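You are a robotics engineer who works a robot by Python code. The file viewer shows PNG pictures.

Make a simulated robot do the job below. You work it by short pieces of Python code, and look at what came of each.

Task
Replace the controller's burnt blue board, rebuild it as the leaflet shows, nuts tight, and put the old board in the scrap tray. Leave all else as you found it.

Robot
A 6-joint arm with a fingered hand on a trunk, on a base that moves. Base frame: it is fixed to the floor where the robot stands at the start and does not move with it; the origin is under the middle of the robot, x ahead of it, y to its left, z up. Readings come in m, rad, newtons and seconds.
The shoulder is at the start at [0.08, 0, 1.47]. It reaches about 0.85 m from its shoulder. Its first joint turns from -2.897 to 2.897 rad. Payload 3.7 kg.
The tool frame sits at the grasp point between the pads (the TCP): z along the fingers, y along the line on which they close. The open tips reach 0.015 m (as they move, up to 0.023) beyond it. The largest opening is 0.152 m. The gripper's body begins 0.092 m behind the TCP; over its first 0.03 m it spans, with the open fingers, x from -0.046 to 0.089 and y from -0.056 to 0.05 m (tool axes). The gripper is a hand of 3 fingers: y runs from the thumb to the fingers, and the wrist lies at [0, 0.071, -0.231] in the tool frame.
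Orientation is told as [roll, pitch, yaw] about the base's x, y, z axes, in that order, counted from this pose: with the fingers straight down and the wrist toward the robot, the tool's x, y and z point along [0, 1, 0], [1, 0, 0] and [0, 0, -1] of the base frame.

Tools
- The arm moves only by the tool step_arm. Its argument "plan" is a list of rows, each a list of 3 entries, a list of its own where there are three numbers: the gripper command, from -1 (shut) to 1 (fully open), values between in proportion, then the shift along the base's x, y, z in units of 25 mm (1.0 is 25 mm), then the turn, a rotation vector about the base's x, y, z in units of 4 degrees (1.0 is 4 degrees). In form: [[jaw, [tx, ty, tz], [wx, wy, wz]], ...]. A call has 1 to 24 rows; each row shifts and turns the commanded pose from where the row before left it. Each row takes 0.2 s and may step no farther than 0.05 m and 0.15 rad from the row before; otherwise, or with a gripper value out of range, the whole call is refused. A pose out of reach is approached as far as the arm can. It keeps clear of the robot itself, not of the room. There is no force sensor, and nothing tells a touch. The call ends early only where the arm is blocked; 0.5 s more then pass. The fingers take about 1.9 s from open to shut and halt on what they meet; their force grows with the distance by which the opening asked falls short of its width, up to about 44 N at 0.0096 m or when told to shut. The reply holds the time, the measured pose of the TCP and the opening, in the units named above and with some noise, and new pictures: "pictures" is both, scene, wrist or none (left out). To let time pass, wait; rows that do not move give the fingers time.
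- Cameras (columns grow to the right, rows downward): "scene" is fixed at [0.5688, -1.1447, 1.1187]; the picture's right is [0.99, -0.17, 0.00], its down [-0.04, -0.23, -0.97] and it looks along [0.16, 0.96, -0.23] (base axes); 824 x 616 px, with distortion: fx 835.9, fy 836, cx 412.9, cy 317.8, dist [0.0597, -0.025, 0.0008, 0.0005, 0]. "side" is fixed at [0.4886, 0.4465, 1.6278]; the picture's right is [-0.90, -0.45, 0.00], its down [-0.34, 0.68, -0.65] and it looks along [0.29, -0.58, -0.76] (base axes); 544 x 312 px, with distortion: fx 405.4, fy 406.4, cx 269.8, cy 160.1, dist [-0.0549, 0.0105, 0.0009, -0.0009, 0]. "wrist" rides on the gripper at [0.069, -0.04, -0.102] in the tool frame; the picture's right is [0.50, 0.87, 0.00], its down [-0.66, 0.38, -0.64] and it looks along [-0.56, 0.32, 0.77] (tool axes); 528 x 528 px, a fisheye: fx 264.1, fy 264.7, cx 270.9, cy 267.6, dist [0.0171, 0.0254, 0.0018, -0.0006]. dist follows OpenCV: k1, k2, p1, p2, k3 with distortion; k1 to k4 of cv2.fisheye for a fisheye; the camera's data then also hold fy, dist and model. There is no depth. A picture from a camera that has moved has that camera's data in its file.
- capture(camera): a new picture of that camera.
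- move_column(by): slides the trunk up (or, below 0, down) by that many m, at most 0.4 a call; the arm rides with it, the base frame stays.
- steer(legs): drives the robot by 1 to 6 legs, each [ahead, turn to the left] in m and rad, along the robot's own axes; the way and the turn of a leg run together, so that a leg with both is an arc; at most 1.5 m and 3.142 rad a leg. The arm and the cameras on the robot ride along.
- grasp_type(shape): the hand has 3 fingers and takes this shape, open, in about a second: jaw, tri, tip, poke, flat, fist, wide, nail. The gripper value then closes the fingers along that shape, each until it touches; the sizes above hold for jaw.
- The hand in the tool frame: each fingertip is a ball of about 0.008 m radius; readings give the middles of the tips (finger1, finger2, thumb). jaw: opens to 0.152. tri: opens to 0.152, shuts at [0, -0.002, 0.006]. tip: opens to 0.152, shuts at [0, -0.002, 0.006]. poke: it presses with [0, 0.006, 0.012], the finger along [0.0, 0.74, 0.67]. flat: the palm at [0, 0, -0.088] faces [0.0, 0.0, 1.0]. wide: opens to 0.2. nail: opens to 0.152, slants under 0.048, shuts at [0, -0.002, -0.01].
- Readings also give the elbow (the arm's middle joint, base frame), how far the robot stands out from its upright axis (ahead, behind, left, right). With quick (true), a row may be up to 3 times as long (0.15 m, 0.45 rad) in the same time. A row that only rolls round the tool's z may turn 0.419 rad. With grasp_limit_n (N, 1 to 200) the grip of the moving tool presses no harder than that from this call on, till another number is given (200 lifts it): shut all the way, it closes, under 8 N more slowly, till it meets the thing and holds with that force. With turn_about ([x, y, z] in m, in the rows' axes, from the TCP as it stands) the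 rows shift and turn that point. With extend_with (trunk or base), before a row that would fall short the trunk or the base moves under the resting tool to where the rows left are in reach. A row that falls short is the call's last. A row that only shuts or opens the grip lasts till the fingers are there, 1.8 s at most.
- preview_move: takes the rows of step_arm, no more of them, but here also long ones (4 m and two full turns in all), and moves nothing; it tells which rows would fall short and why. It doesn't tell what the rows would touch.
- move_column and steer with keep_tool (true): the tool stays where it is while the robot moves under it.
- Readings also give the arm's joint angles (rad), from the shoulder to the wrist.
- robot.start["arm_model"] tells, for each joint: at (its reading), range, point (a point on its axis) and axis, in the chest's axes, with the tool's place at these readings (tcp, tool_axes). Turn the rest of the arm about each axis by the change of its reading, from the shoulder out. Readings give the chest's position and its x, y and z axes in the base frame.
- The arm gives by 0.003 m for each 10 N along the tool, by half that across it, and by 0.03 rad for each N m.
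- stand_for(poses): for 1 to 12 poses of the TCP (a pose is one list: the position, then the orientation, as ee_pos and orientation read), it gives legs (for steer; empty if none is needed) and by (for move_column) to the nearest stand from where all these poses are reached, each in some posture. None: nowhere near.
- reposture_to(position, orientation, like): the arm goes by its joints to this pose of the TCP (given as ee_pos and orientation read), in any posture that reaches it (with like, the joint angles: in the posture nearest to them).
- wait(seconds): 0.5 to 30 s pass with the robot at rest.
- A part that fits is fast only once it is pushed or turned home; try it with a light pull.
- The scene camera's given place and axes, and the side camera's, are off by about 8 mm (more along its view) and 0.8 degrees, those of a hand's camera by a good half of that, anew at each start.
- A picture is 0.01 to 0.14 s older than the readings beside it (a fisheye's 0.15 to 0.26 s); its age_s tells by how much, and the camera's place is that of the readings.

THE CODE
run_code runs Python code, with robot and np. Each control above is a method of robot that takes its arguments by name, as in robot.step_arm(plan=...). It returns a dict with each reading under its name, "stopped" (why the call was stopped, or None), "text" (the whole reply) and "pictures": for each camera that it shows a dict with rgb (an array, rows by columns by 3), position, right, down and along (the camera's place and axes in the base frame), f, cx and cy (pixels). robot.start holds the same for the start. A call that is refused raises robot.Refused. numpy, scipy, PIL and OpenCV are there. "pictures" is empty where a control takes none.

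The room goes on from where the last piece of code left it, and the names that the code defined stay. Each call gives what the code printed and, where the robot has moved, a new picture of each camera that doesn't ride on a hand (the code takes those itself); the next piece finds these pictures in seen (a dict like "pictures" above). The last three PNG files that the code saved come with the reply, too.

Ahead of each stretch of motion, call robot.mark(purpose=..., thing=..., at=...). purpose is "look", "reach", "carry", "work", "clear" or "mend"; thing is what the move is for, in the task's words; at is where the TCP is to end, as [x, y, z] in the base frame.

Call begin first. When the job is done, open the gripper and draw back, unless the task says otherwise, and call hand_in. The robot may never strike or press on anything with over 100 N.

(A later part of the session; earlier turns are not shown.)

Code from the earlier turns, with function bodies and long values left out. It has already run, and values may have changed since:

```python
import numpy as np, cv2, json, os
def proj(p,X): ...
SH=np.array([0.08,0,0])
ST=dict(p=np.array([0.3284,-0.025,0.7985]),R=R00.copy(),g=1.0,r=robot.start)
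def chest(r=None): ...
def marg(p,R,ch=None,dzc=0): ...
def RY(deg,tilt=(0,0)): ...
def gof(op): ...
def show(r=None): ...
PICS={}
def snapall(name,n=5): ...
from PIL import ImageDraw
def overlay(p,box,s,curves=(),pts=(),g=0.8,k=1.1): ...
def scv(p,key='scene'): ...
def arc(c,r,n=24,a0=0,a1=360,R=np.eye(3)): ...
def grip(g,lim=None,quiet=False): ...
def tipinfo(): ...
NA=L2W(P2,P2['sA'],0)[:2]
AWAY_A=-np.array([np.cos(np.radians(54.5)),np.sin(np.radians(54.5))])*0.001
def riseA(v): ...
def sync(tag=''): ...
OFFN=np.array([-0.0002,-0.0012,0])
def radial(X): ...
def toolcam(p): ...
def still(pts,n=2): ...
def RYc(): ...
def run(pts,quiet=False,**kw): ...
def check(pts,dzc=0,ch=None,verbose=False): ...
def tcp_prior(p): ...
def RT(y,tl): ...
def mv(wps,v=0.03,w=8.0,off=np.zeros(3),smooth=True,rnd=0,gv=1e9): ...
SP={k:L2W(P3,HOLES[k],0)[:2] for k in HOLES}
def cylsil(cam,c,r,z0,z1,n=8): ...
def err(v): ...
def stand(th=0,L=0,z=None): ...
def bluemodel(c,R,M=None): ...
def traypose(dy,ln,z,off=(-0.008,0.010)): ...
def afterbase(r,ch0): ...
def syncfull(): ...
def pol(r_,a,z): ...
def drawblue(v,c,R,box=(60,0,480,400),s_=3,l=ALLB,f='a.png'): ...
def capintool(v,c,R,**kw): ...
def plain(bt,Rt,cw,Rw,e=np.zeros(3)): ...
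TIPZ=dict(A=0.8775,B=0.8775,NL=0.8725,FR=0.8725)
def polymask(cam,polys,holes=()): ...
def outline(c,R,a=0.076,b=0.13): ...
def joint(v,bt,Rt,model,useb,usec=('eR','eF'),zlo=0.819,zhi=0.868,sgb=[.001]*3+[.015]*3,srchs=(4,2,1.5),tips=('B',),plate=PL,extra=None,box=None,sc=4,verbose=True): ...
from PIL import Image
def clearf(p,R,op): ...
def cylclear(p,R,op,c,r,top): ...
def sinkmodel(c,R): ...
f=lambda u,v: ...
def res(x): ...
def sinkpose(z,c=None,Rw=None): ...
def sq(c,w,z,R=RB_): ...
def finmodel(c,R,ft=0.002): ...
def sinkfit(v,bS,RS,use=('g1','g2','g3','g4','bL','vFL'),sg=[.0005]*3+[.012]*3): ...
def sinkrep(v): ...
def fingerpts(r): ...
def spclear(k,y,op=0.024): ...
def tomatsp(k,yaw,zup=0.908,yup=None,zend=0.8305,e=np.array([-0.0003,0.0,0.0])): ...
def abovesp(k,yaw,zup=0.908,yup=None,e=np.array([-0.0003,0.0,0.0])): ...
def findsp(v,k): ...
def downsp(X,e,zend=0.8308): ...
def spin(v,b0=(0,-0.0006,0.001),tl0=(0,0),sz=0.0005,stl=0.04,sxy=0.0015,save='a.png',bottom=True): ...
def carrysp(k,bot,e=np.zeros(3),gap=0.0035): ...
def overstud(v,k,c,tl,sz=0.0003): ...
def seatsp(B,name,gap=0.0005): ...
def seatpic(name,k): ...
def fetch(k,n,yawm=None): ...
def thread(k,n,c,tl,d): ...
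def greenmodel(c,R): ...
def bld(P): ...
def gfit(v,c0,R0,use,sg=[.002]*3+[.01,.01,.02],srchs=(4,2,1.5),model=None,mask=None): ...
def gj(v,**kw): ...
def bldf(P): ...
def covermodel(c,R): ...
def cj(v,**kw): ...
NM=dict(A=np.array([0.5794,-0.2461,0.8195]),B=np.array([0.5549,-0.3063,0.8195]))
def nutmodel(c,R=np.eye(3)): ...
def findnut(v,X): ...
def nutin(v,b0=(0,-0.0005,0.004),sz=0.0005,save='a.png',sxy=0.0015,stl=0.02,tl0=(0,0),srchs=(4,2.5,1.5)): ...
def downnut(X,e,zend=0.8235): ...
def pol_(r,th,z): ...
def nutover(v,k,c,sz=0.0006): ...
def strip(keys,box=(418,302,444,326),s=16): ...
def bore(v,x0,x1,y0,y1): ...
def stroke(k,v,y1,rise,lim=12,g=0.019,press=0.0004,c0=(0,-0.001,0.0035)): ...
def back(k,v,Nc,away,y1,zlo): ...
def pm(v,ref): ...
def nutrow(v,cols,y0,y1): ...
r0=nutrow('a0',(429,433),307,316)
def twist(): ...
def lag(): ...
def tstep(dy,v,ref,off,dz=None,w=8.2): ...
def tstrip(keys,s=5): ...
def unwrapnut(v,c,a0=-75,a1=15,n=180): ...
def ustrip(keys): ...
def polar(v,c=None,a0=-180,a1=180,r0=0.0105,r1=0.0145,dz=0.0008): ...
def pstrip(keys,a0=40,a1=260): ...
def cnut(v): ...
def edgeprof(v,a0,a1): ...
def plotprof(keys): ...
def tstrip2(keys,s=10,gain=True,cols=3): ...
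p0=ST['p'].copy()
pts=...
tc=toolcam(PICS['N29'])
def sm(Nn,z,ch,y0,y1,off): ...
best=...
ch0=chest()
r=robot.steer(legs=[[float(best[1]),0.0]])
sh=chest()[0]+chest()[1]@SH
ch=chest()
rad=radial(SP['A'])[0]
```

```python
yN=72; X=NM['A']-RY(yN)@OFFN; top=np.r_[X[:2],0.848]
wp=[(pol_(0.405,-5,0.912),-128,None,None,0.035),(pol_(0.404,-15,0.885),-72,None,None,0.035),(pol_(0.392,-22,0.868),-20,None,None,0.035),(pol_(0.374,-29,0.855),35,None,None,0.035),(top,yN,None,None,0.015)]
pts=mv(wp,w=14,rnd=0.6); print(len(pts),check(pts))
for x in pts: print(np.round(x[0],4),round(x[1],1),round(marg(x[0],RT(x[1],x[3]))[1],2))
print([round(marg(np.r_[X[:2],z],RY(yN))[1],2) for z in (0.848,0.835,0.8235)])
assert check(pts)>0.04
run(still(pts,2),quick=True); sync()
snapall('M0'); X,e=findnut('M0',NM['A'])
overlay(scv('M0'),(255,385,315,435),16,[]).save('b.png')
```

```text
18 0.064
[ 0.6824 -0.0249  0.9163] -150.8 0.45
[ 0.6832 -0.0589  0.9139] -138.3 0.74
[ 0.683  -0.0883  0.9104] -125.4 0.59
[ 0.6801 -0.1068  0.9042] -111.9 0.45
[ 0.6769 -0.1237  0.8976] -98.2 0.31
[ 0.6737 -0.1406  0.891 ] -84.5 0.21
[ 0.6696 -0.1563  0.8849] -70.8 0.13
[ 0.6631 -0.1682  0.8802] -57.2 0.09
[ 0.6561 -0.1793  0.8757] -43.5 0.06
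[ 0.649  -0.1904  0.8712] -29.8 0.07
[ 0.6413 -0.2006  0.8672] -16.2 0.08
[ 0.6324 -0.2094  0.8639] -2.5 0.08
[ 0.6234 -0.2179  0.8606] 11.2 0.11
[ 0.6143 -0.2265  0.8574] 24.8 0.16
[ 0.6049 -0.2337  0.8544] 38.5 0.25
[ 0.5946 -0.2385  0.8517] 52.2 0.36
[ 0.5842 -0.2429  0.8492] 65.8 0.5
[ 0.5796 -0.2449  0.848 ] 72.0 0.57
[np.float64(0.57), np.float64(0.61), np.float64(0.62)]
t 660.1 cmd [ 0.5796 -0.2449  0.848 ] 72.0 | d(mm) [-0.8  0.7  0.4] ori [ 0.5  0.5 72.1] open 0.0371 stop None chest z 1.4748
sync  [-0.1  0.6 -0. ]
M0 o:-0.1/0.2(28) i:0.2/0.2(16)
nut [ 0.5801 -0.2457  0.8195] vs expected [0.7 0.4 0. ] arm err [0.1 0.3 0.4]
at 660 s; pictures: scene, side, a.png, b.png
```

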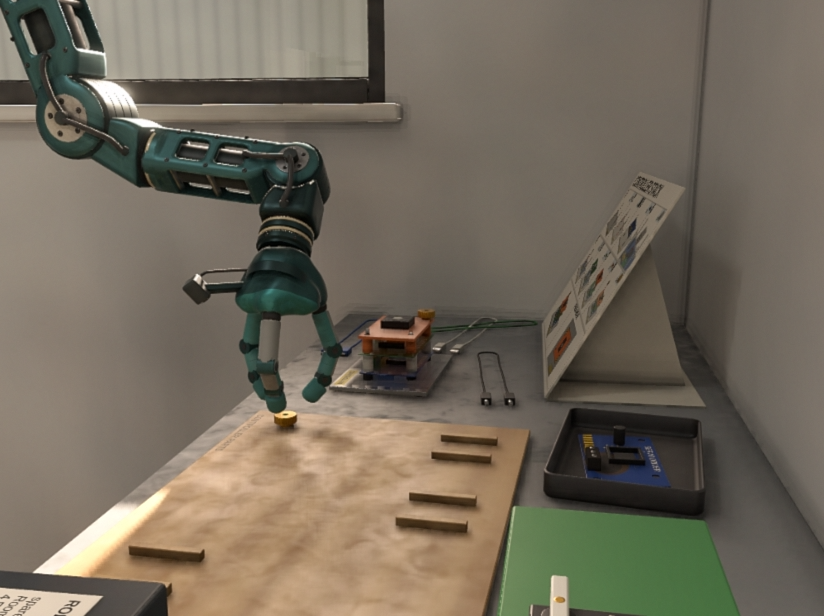

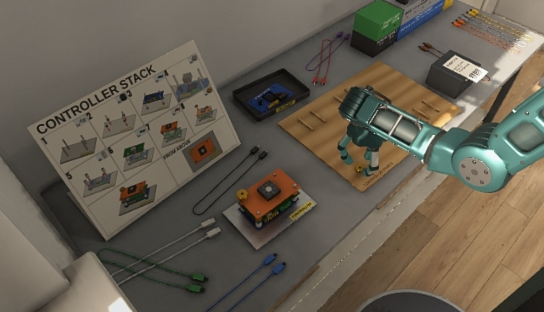

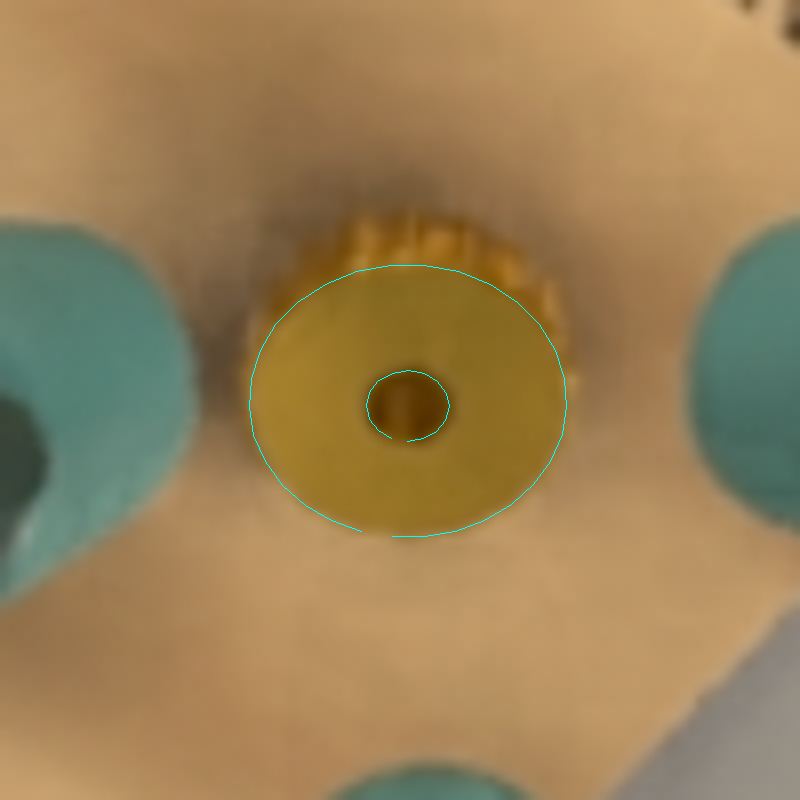

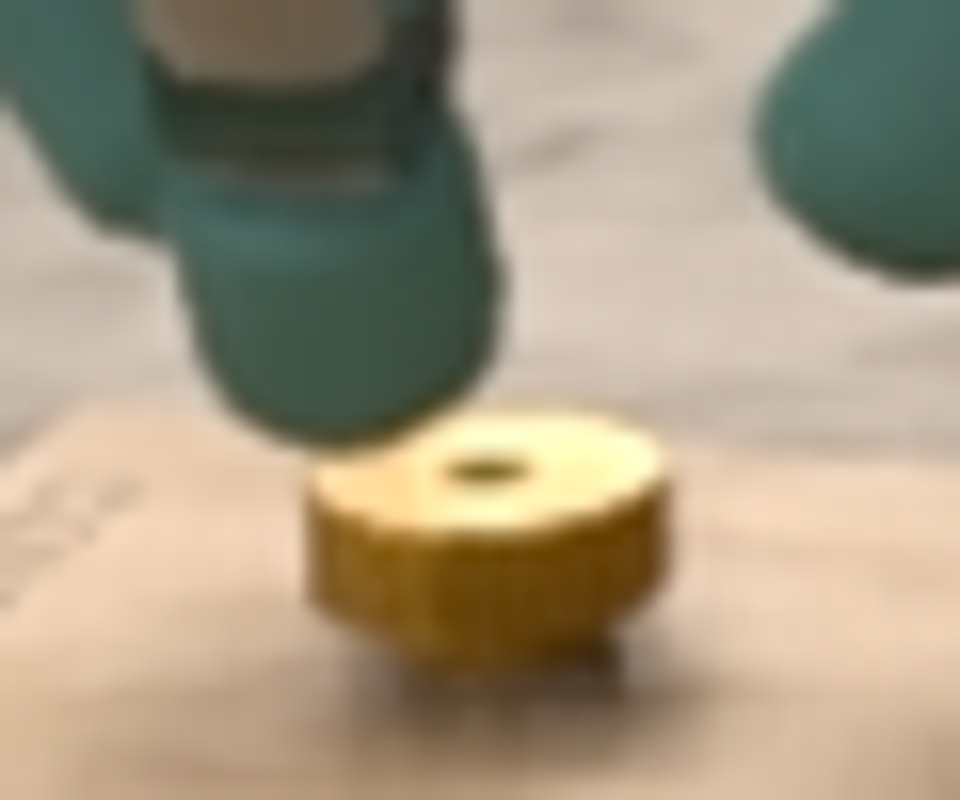

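```python
downnut(X,e)
snapall('M1'); c,tl=nutin('M1',save='c.png'); assert np.linalg.norm(c[:2])<0.0025
grip(gof(0.019),12,quiet=True); tipinfo(); sync('grip')
snapall('M2'); c,tl=nutin('M2',b0=c); show()
```

```text
M1 o:0.0/0.3(29) i:-0.2/0.2(16)
M1 nut top in tool [ 0.39 -1.    3.97] [0.3  0.21 0.45] tilt [-0.2 -0.1]
tips [[16.8, 8.9, 5.3], [-16.2, 9.0, 5.2], [0.1, -16.9, 5.4]] centre [0.3 1.3] r 18.2
sync grip [ 0.3 -0.3  0.5]
M2 o:-0.1/0.2(25) i:-0.2/0.2(16)
M2 nut top in tool [-1.16  1.28  3.85] [0.32 0.23 0.46] tilt [-0.2 -0.3]
t 662.6 cmd [ 0.5805 -0.2457  0.824 ] 72.0 | d(mm) [-1.  -1.4 -0. ] ori [ 0.5  0.5 72. ] open 0.0227 stop None chest z 1.4748
at 663 s; pictures: scene, side, c.png, a.png
```

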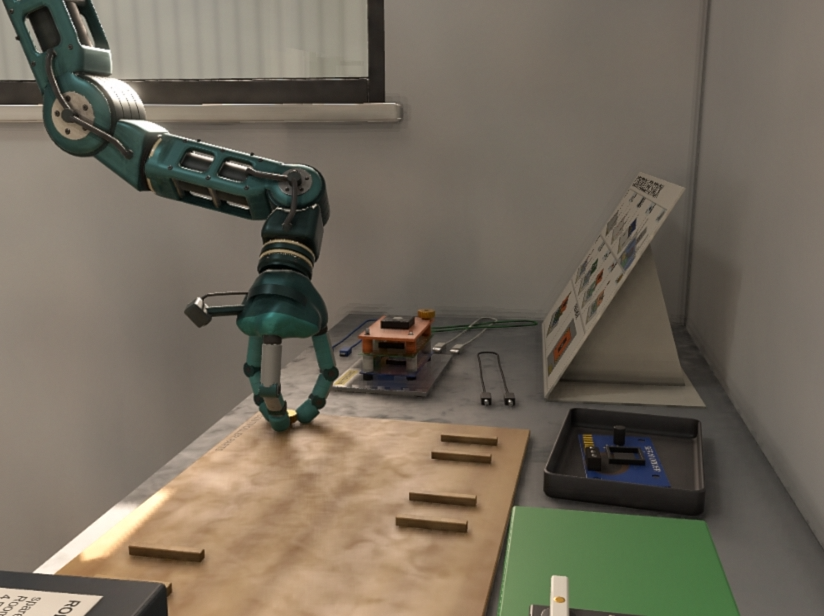

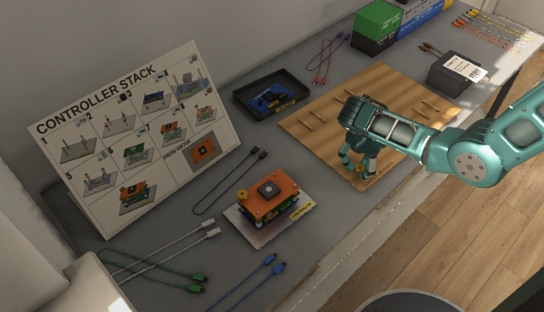

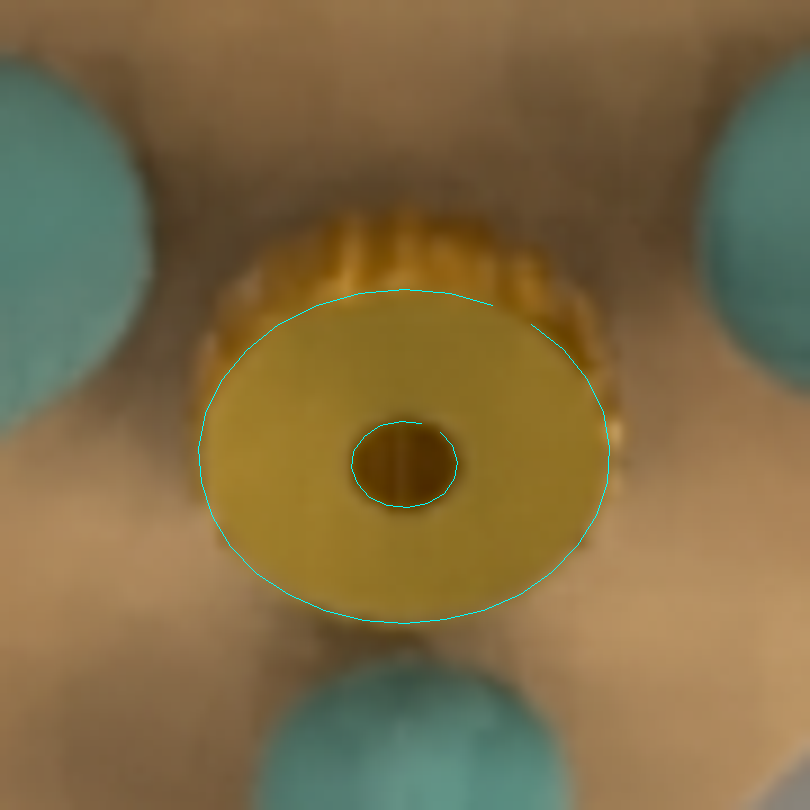

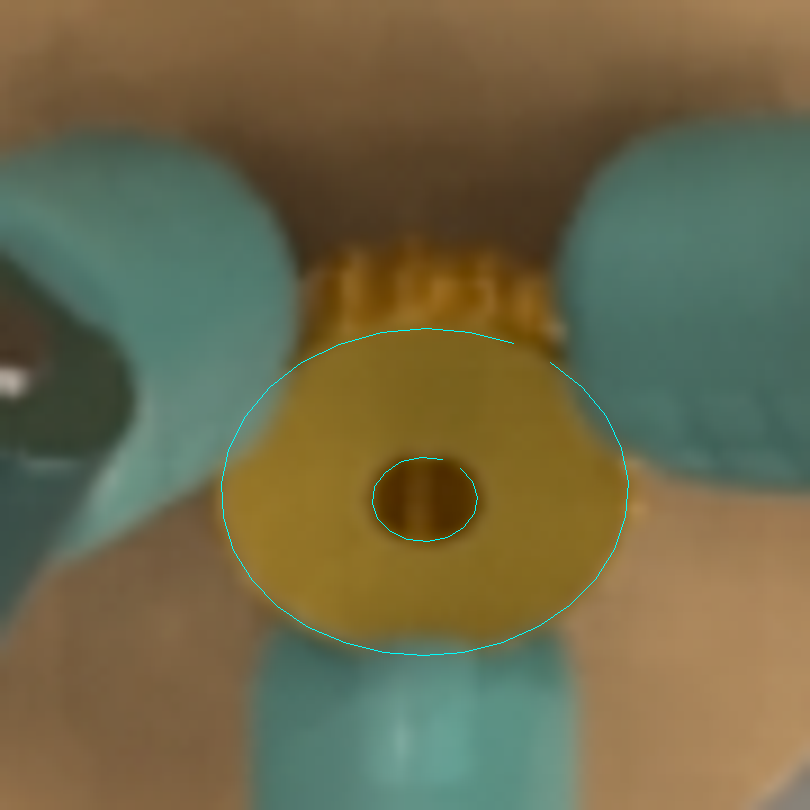

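```python
robot.mark(purpose='carry',thing='nut',at=[float(SP['A'][0]),float(SP['A'][1]),0.888])
off=np.array([-0.0009,0.0011,0]); g0=ST['p']+RYc()@off; YA1=161.0
wp=[(g0+[0,0,0.010],None,None,None,0.008),(g0+[0.012,0.018,0.040],90,None,None,0.022),(np.r_[SP['A']+[-0.022,-0.036],0.906],146,None,None,0.028),(np.r_[SP['A']+[-0.003,-0.005],0.905],YA1-2,None,None,0.02),(np.r_[SP['A'],0.899],YA1,None,None,0.006)]
pts=mv(wp,w=8.2,off=off,rnd=0.6); print(len(pts),check(pts))
for x in pts: print(np.round(x[0],4),round(x[1],1),round(marg(x[0],RT(x[1],x[3]))[1],2))
assert check(pts)>0.03
run(still(pts,3)); sync(); tipinfo()
snapall('M3'); c,T=nutover('M3','A',(-0.0012,0.0011,0.0028),sz=0.001)
```

```text
15 0.221
[ 0.5805 -0.2457  0.8283] 72.0 0.63
[ 0.5822 -0.2432  0.8377] 74.6 0.62
[ 0.5872 -0.236   0.8505] 81.9 0.64
[ 0.5935 -0.227   0.8625] 89.8 0.67
[ 0.6031 -0.2132  0.8698] 97.7 0.71
[ 0.6138 -0.198   0.8757] 105.6 0.75
[ 0.6245 -0.1827  0.8816] 113.5 0.79
[ 0.6352 -0.1674  0.8876] 121.4 0.8
[ 0.6459 -0.1521  0.8935] 129.3 0.69
[ 0.6565 -0.1368  0.8994] 137.2 0.57
[ 0.6672 -0.1213  0.9045] 145.0 0.45
[ 0.6775 -0.1051  0.9055] 152.1 0.35
[ 0.6863 -0.0908  0.9044] 158.0 0.26
[ 0.6899 -0.0851  0.9009] 160.4 0.23
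[ 0.6908 -0.0835  0.899 ] 161.0 0.22
t 666.4 cmd [ 0.6908 -0.0835  0.899 ] 161.0 | d(mm) [-0.3 -0.3  0.5] ori [  0.3   0.7 160.9] open 0.0218 stop None chest z 1.4748
sync  [-0.  -0.1 -0.7]
tips [[15.5, 9.4, 5.2], [-16.2, 9.0, 5.2], [0.0, -18.0, 6.3]] centre [-0.2  0.2] r 18.2
M3 pF:-0.0/0.1(19) pR:-0.0/0.2(14) pN:-0.5/0.5(11) pL:-0.2/1.0(2) lR:0.0/0.0(7) lN:0.1/0.1(9) lFr:0.4/0.4(5) lNr:0.1/0.1(5)
M3 true-cmd mm [-0.16 -0.22  1.67] +- [0.35 0.31 0.42] rot deg [-0.29 -0.36 -0.18]
M3 o:0.1/0.2(25) i:-0.4/0.4(16)
M3 nut top in tool [-0.17  0.62  2.8 ] [0.49 0.32 0.73] tilt [0.1 0.1]
nut top - stud [ 0.05 -1.23] top z 0.8972 rise 15.91
at 666 s; pictures: scene, side, c.png, a.png, b.png
```

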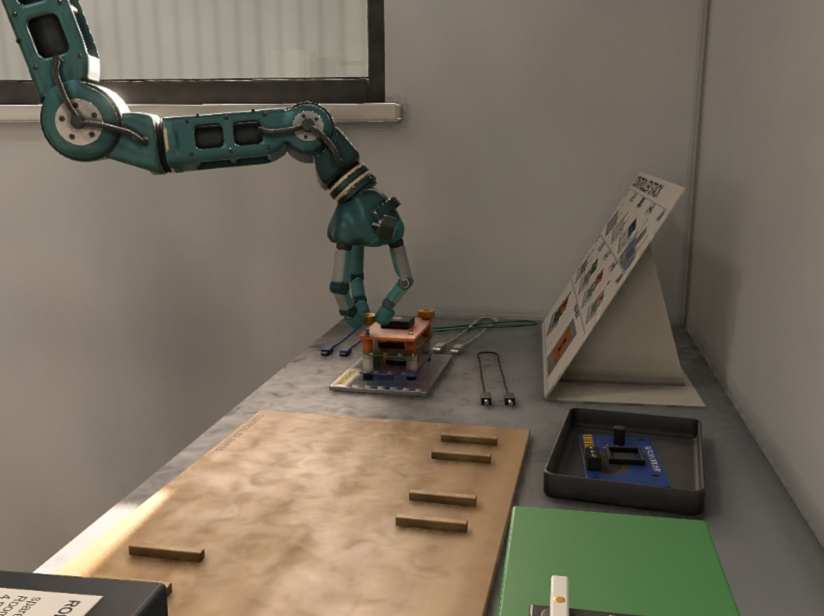

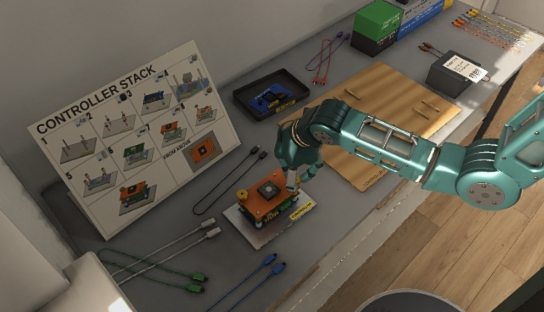

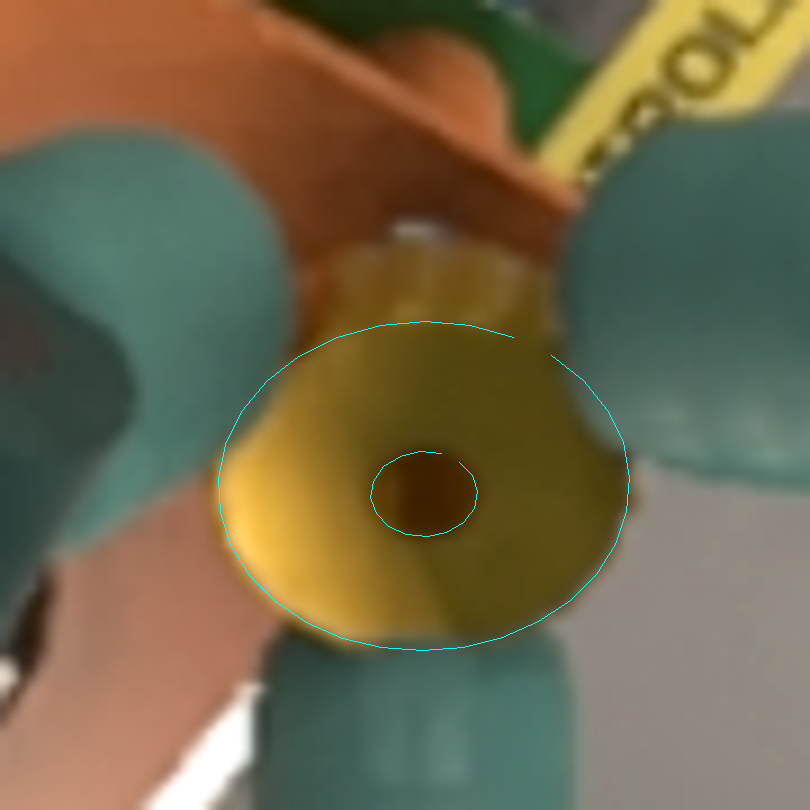

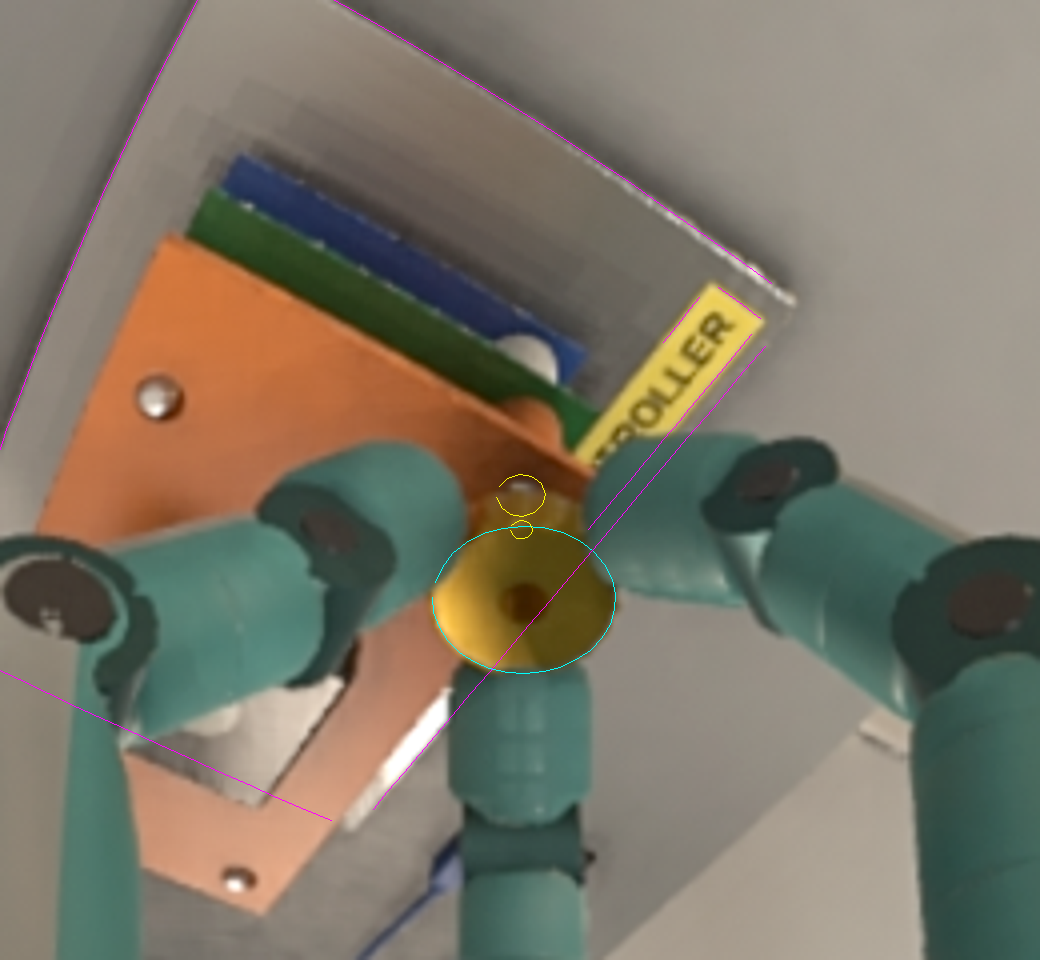

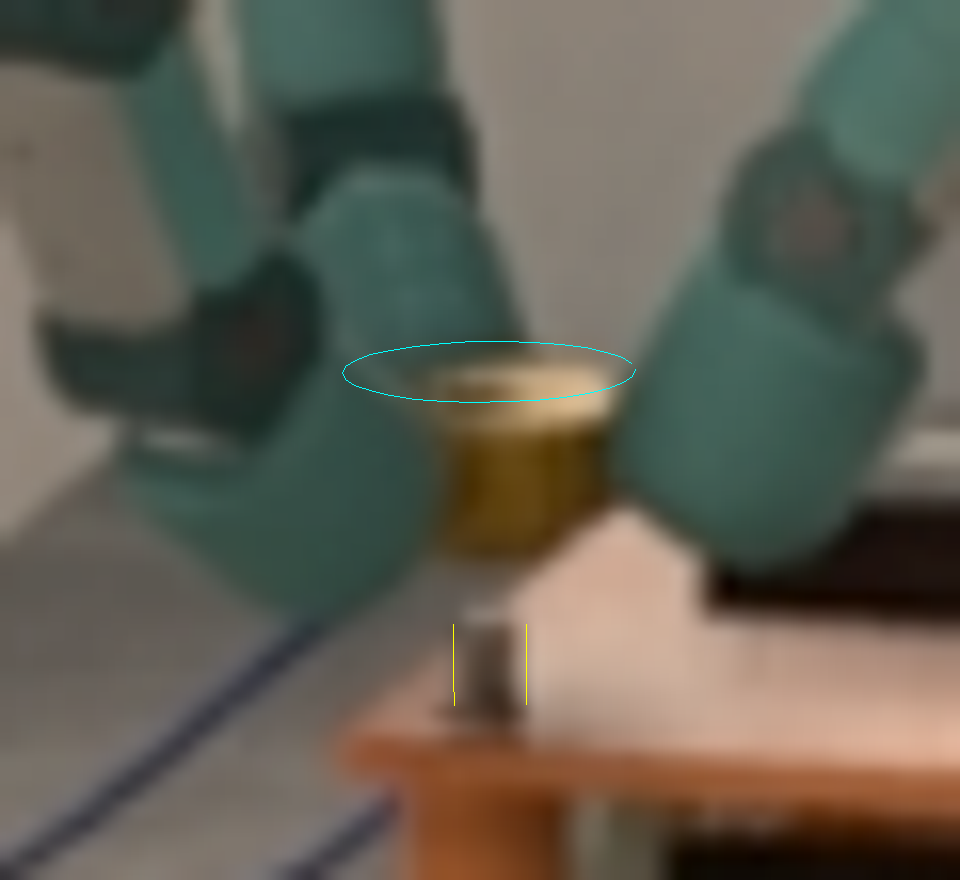

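```python
def ovn(v,T,k,s=12):
    cs=scv(v); u=proj(cs,T)[0].astype(int); sl=cylsil(cs,SP[k],0.003,0.868,TIPZ[k]-0.001,4)[0]
    m=overlay(cs,(u[0]-20,u[1]-15,u[0]+20,u[1]+28),s,[(sl[:4],(255,255,0)),(sl[4:],(255,255,0)),arc(T,0.012,30)[0],arc(T,0.0031,30)[0]]); ImageDraw.Draw(m).text((4,4),v); return m
ims=[ovn('a0',np.r_[SP['A'],0.8813],'A'),ovn('M3',np.r_[SP['B'],0.8813],'B'),ovn('M3',T,'A'),ovn('M3',T+[-0.0002,0.0011,-0.0015],'A')]
W=Image.new('RGB',(ims[0].width*2,ims[0].height*2))
for i,m in enumerate(ims): W.paste(m,(m.width*(i%2),m.height*(i//2)))
W.save('a.png'); print(PICS['M3']['r']['ee_pos'],tcp_prior(PICS['M3'])[0],ST['p'])
for v in ['N4','N5','N7','N9','N11','N13']:
    print(v,PICS[v]['cmd'][0],tcp_prior(PICS[v])[0],PICS[v]['pose'][0] if 'pose' in PICS[v] else None)
```

```text
[0.6905, -0.0838, 0.8995] [ 0.691  -0.0835  0.899 ] [ 0.6908 -0.0837  0.8983]
N4 [ 0.7844 -0.0043  0.8992] [ 0.7845 -0.0037  0.8991] [ 0.7843 -0.0044  0.8999]
N5 [ 0.7849 -0.0043  0.8872] [ 0.7855 -0.0038  0.8883] [ 0.7848 -0.005   0.8874]
N7 [ 0.7832 -0.0013  0.8871] [ 0.7839 -0.0012  0.8879] [ 0.783  -0.      0.8881]
N9 [ 0.782  -0.0024  0.8858] [ 0.7834 -0.0023  0.8864] [ 0.7834 -0.0025  0.8858]
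N11 [ 0.7828 -0.0027  0.8855] [ 0.7826 -0.0023  0.8857] [ 0.7826 -0.004   0.8847]
N13 [ 0.7828 -0.0021  0.8853] [ 0.7824 -0.0022  0.8859] [ 0.7823 -0.0035  0.8856]
at 666 s; pictures: a.png
```

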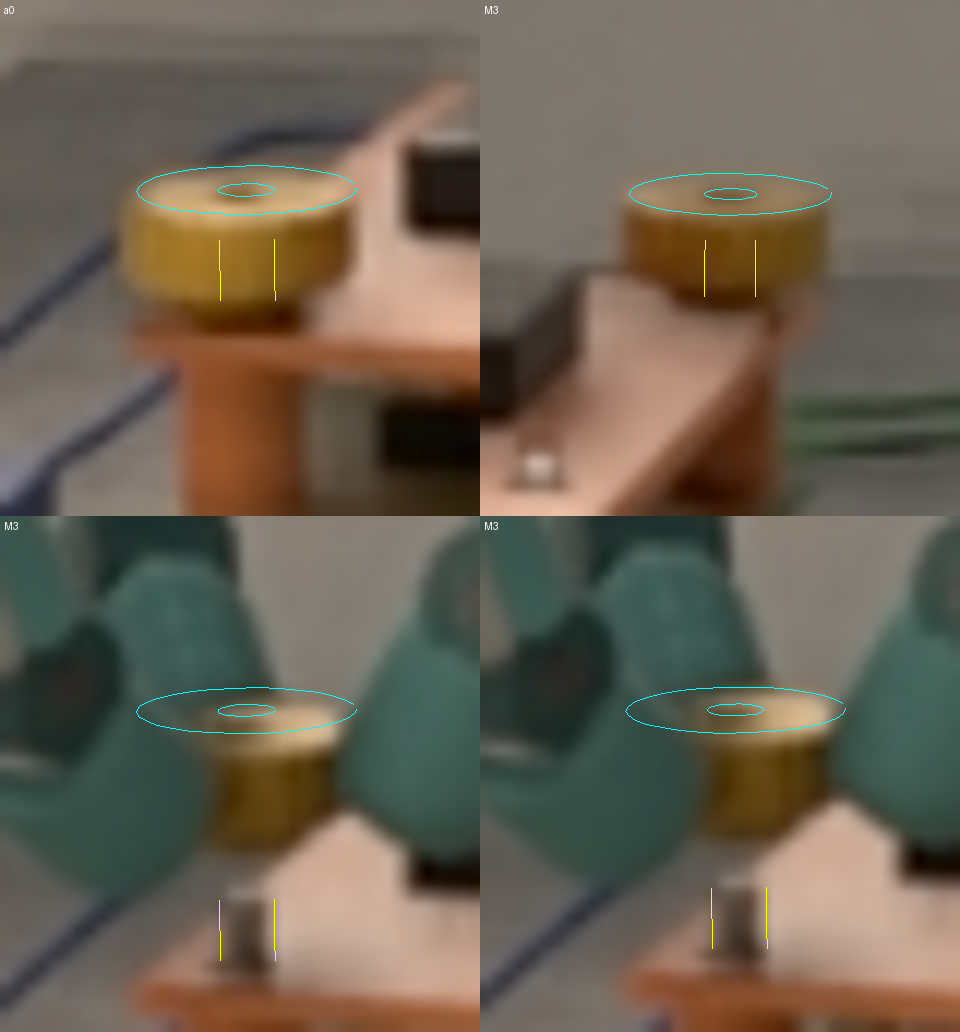

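```python
p0=ST['p']+[-0.0002,0.0008,0]
run(still(mv([(p0+[0,0,-0.003],None,None,None,0.002),(p0+[0,0,-0.0115],None,None,None,0.0018)],smooth=False),2))
snapall('M4'); c4,T=nutover('M4','A',c,sz=0.001); tipinfo(); print('scene rise',riseA('M4'),riseA('a0'))
```

```text
t 668.7 cmd [ 0.6906 -0.0829  0.8868] 161.0 | d(mm) [0.2 0.7 1.3] ori [  0.3   0.7 160.9] open 0.0228 stop None chest z 1.4748
M4 pF:-0.1/0.1(18) pR:-0.1/0.3(14) pN:-0.6/0.6(7) pL:0.8/0.8(2) lR:0.1/0.1(7) lN:0.2/0.2(7) lFr:0.3/0.3(5) lNr:0.2/0.2(5)
M4 true-cmd mm [ 0.19 -0.13  2.28] +- [0.32 0.28 0.42] rot deg [-0.34 -0.34 -0.24]
M4 o:0.1/0.2(26) i:-0.3/0.3(16)
M4 nut top in tool [-0.34  0.6   2.71] [0.49 0.31 0.73] tilt [0.2 0.2]
nut top - stud [ 0.26 -0.19] top z 0.8864 rise 5.11
tips [[15.4, 8.6, 4.8], [-15.8, 9.9, 5.7], [0.0, -18.0, 6.3]] centre [-0.6  0.1] r 18.1
scene rise 3.78 0.03
at 669 s; pictures: scene, side, c.png, a.png, b.png
```

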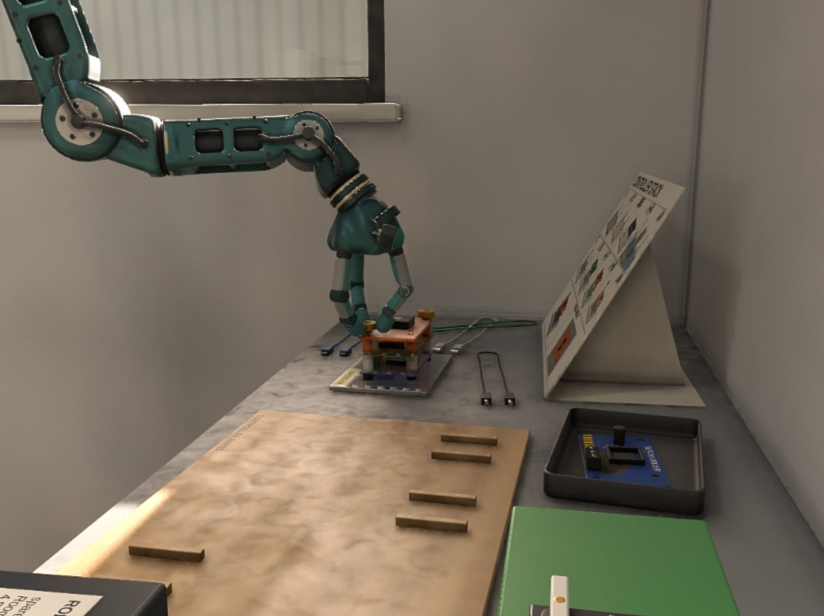

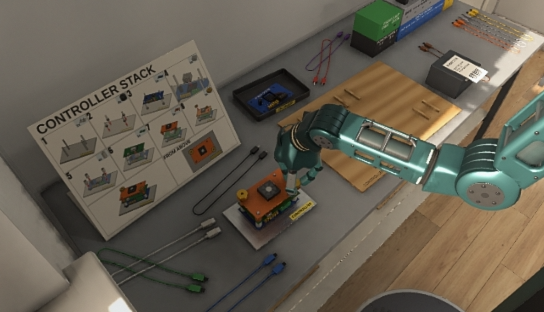

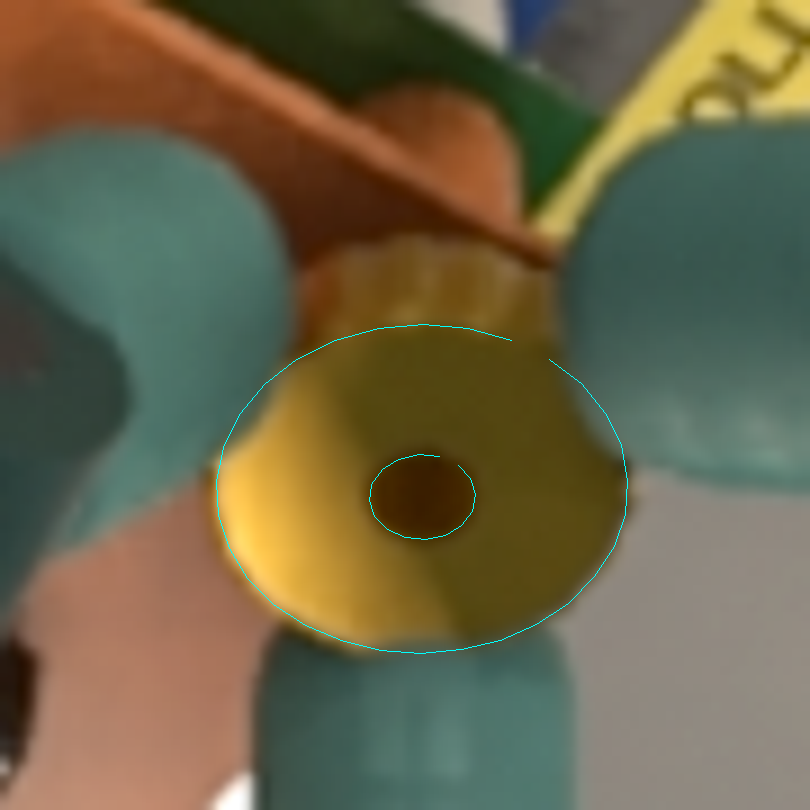

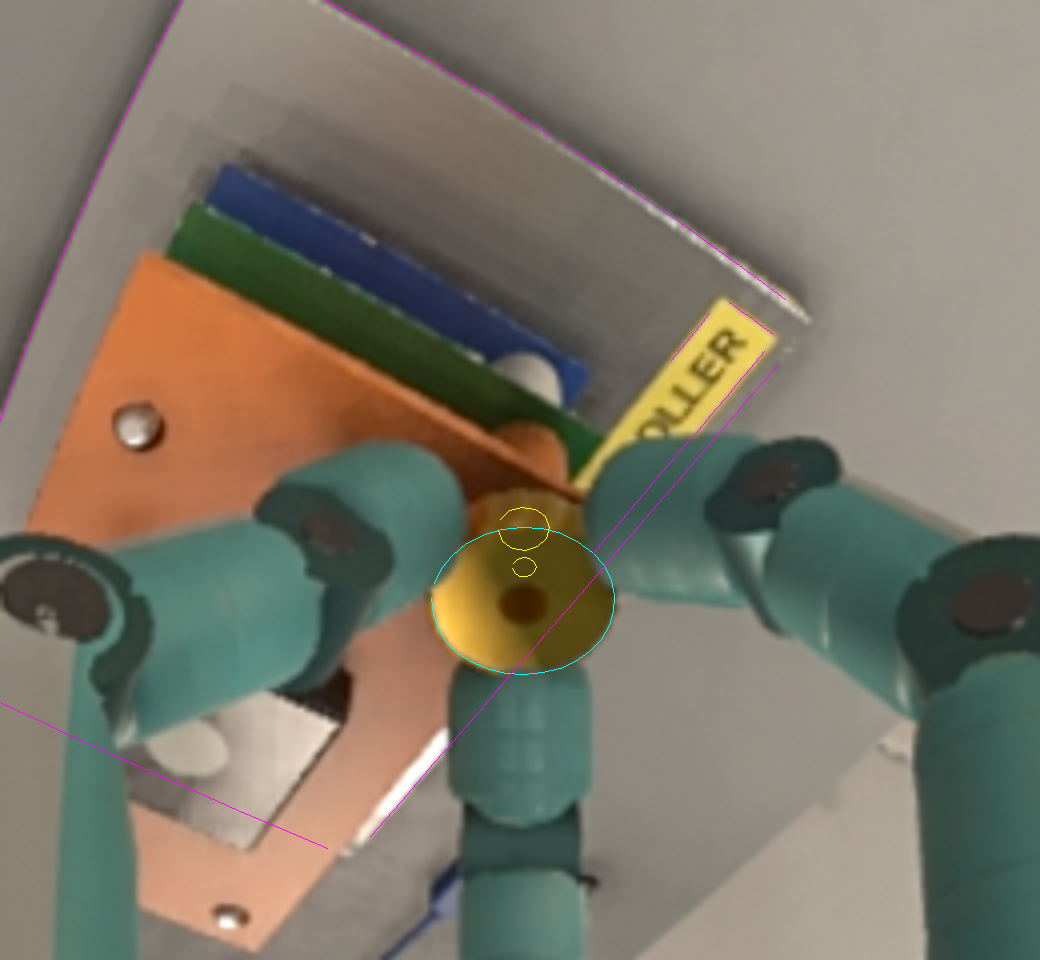

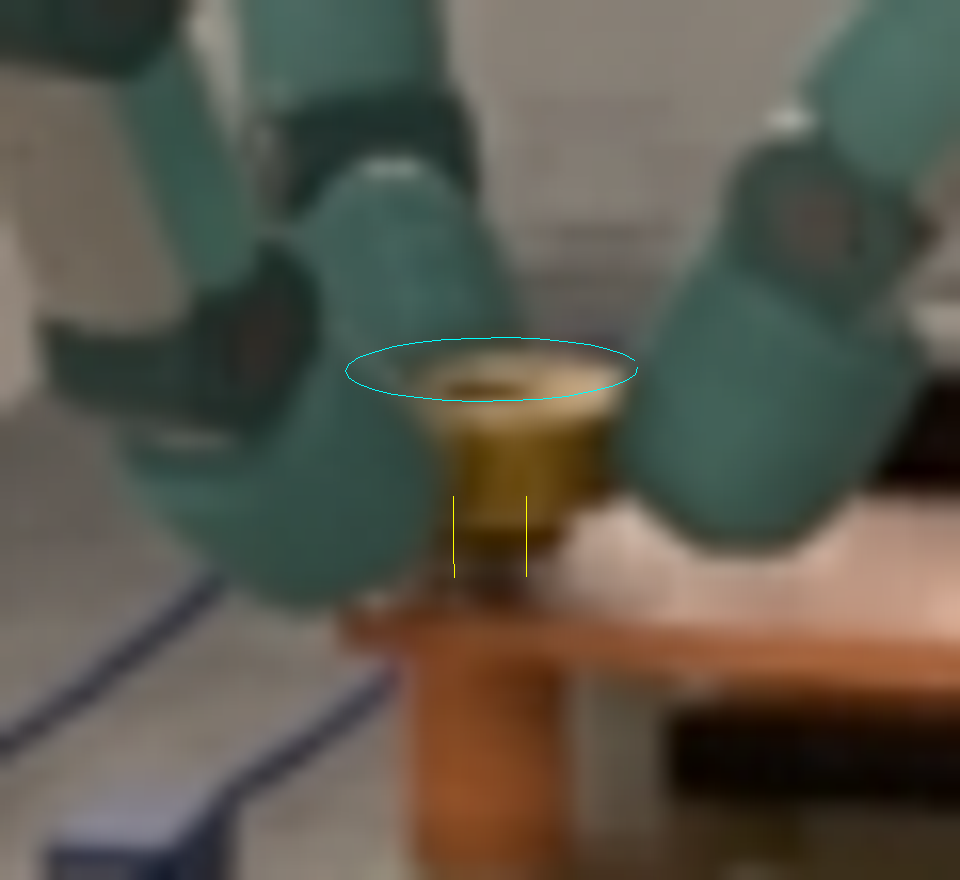

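```python
robot.mark(purpose='work',thing='nut',at=[float(SP['A'][0]),float(SP['A'][1]),0.885])
off=np.array([-0.0005,0.0006,0]); g0=ST['p']+RYc()@off; print(g0,SP['A']); YA0=-172.0
Nc=np.r_[g0[:2]+[0.0,0.0002],0]
pts=mv([(Nc+[0,0,g0[2]-0.0010],153,None,None,0.002),(Nc+[-0.0002,0,g0[2]-0.0017],YA0,None,None)],w=8.2,off=off); print(len(pts),check(pts)); assert check(pts)>0.02
run(still(pts,2)); sync('stroke'); tipinfo()
snapall('M5'); c5,T=nutover('M5','A',c4,sz=0.001); print('scene rise',riseA('M5'),'lag',lag()); pm('M5','M3')
```

```text
[ 0.6902 -0.0822  0.8868] [ 0.6901 -0.0823]
42 0.055
t 679.6 cmd [ 0.6906 -0.0824  0.8851] -172.0 | d(mm) [ 1.7 -0.4  1.4] ori [   0.3    0.3 -171.7] open 0.022 stop None chest z 1.4749
sync stroke [-0.1  0.2  0.7]
tips [[15.4, 8.6, 4.8], [-16.0, 8.7, 5.1], [0.2, -16.7, 5.7]] centre [-0.3  0.8] r 17.5
M5 pF:-0.1/0.1(20) pR:0.0/0.1(14) pL:0.1/0.1(4) lR:0.1/0.1(5) lN:0.0/0.3(2) lFr:0.1/0.1(5)
M5 true-cmd mm [ 1.26 -0.32  1.97] +- [0.29 0.28 0.47] rot deg [-0.24 -0.26 -0.16]
M5 o:0.1/0.2(28) i:-0.1/0.2(16)
M5 nut top in tool [-0.32  1.01  2.79] [0.49 0.32 0.73] tilt [0.2 0. ]
nut top - stud [ 0.73 -0.08] top z 0.885 rise 3.74
scene rise 3.8 lag 0.2835174690731037
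M5 plate shift px [ 0.01 -0.04] [-0.12 -0.08]
at 680 s; pictures: scene, side, c.png, a.png, b.png
```

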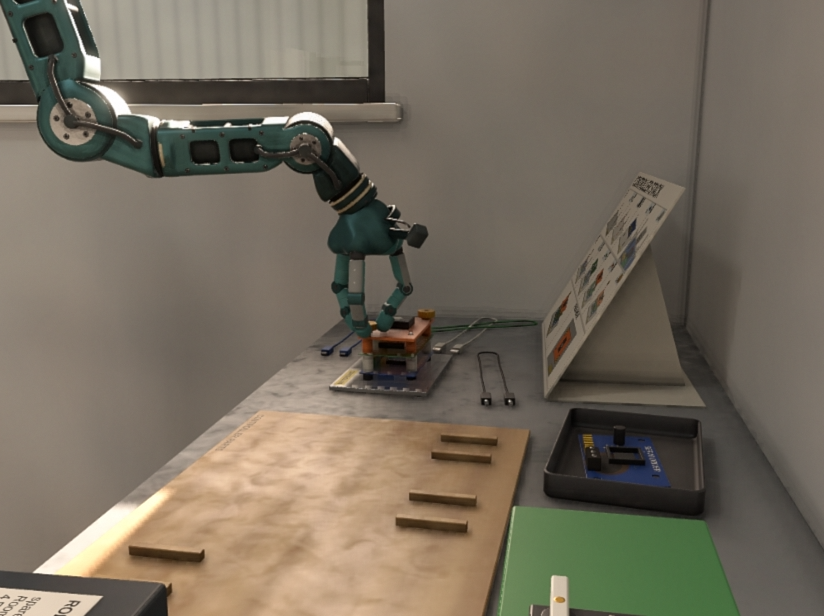

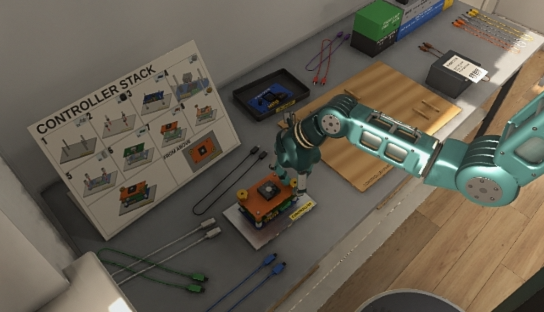

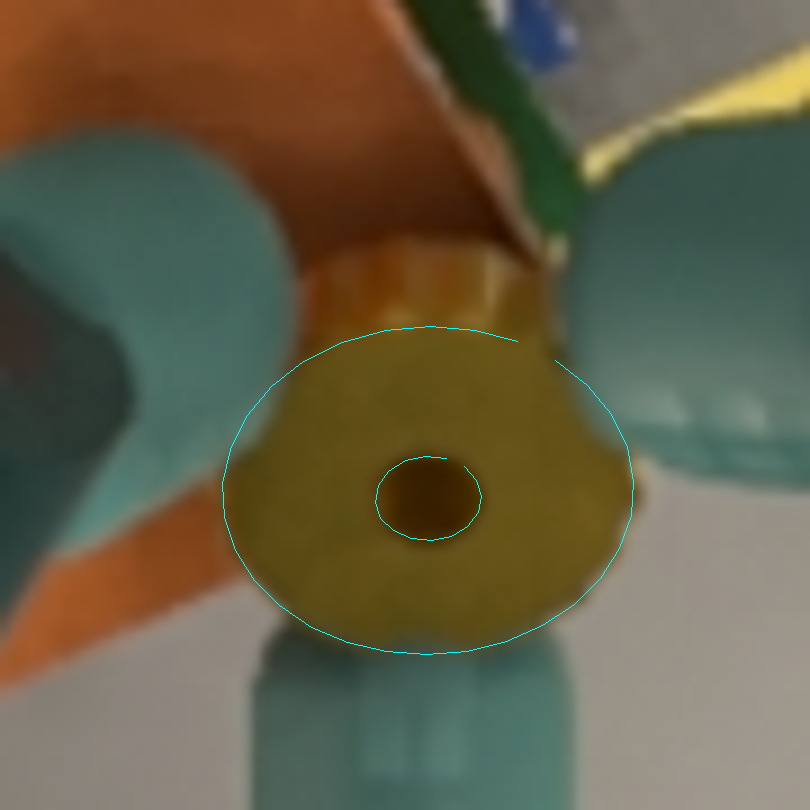

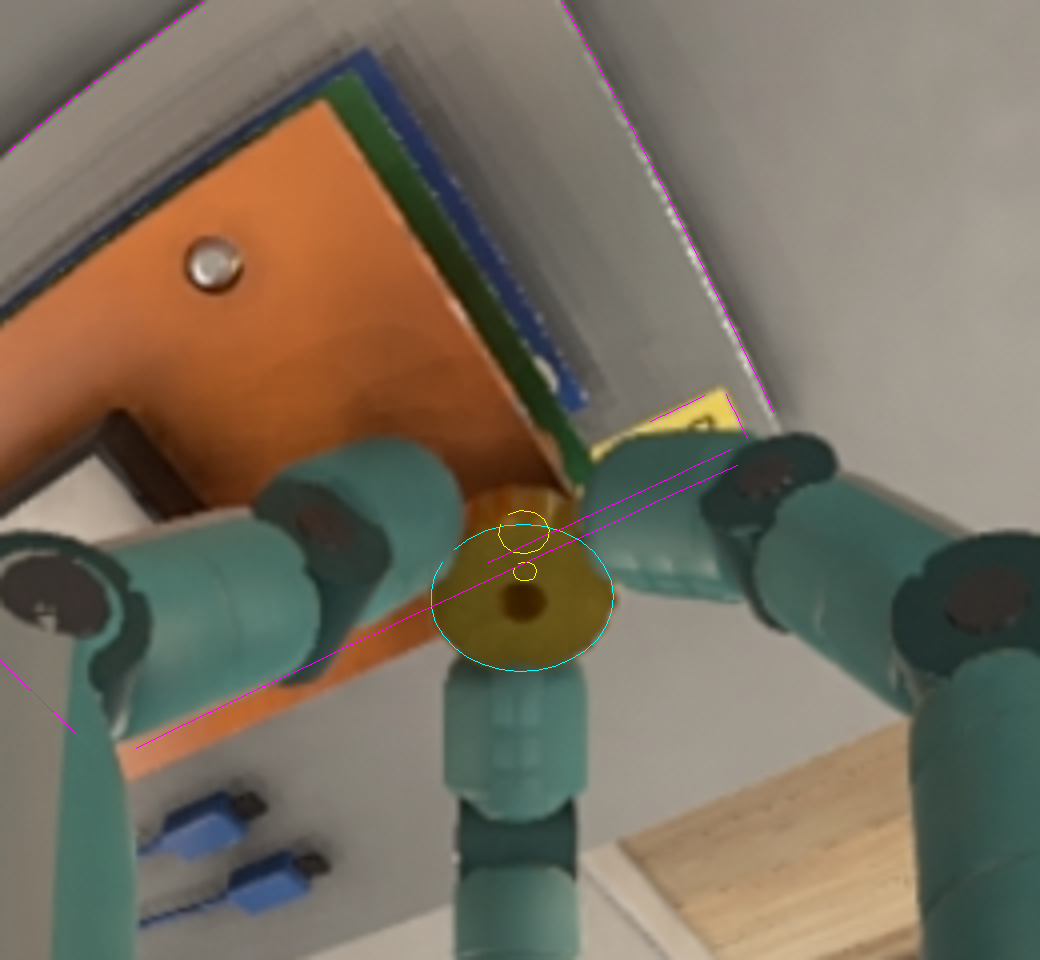

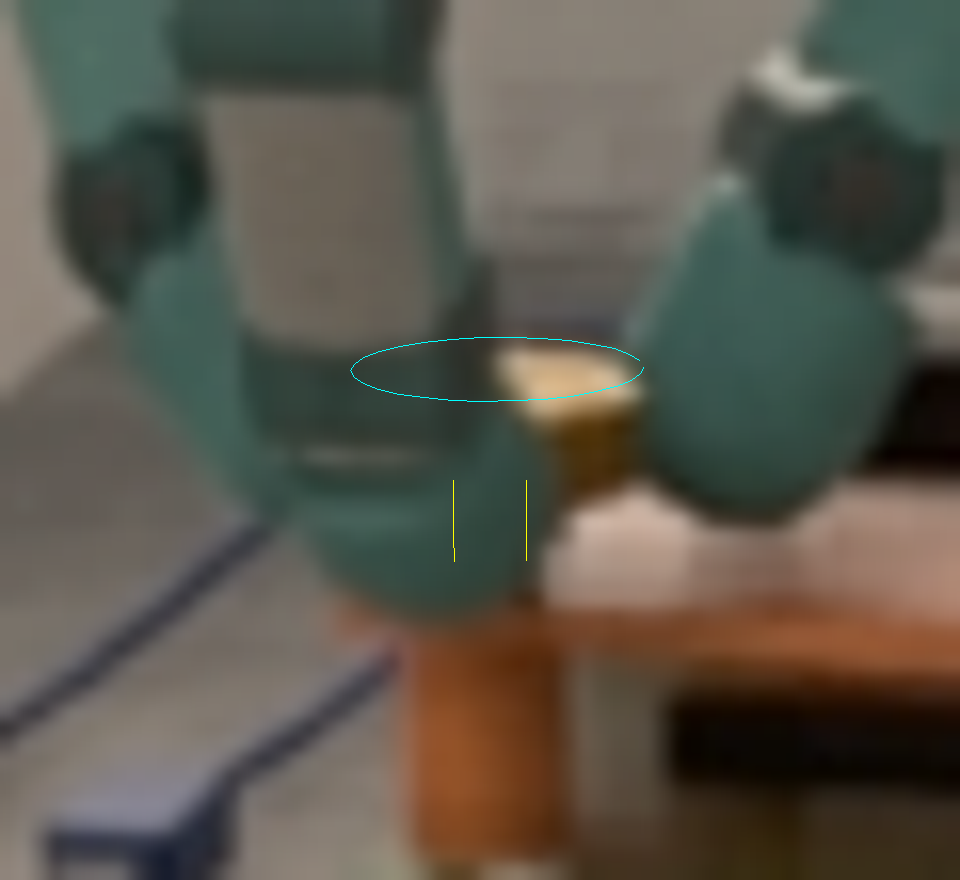

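```python
NAc=np.array([0.6906,-0.0822])
back('A','M6',NAc,AWAY_A,YA1,0.8866)
c6,T=nutover('M6','A',(0,-0.001,0.003),sz=0.001); print('scene rise',riseA('M6'))
strip(['a0','M4','M6'],box=(355,312,385,338)).save('b.png')
```

```text
24 0.046
t 686.3 cmd [ 0.6894 -0.082   0.8866] 161.0 | d(mm) [ 1.1 -0.5  0.1] ori [  0.7   0.5 161. ] open 0.0341 stop None chest z 1.4748
M6 pF:-0.1/0.1(16) pR:-0.1/0.3(14) pN:-0.1/0.1(7) pL:0.2/0.2(1) lR:0.1/0.1(7) lN:0.1/0.1(8) lFr:0.5/0.5(5) lNr:0.0/0.0(5)
M6 true-cmd mm [ 0.07 -0.4   2.06] +- [0.32 0.28 0.39] rot deg [-0.56 -0.15 -0.54]
M6 o:0.0/0.2(28) i:-0.2/0.2(16)
M6 nut top in tool [ 0.06 -0.94  2.9 ] [0.48 0.28 0.71] tilt [ 0.1 -0. ]
nut top - stud [ 0.29 -0.51] top z 0.8858 rise 4.47
scene rise 3.0
at 686 s; pictures: scene, side, c.png, a.png, b.png
```

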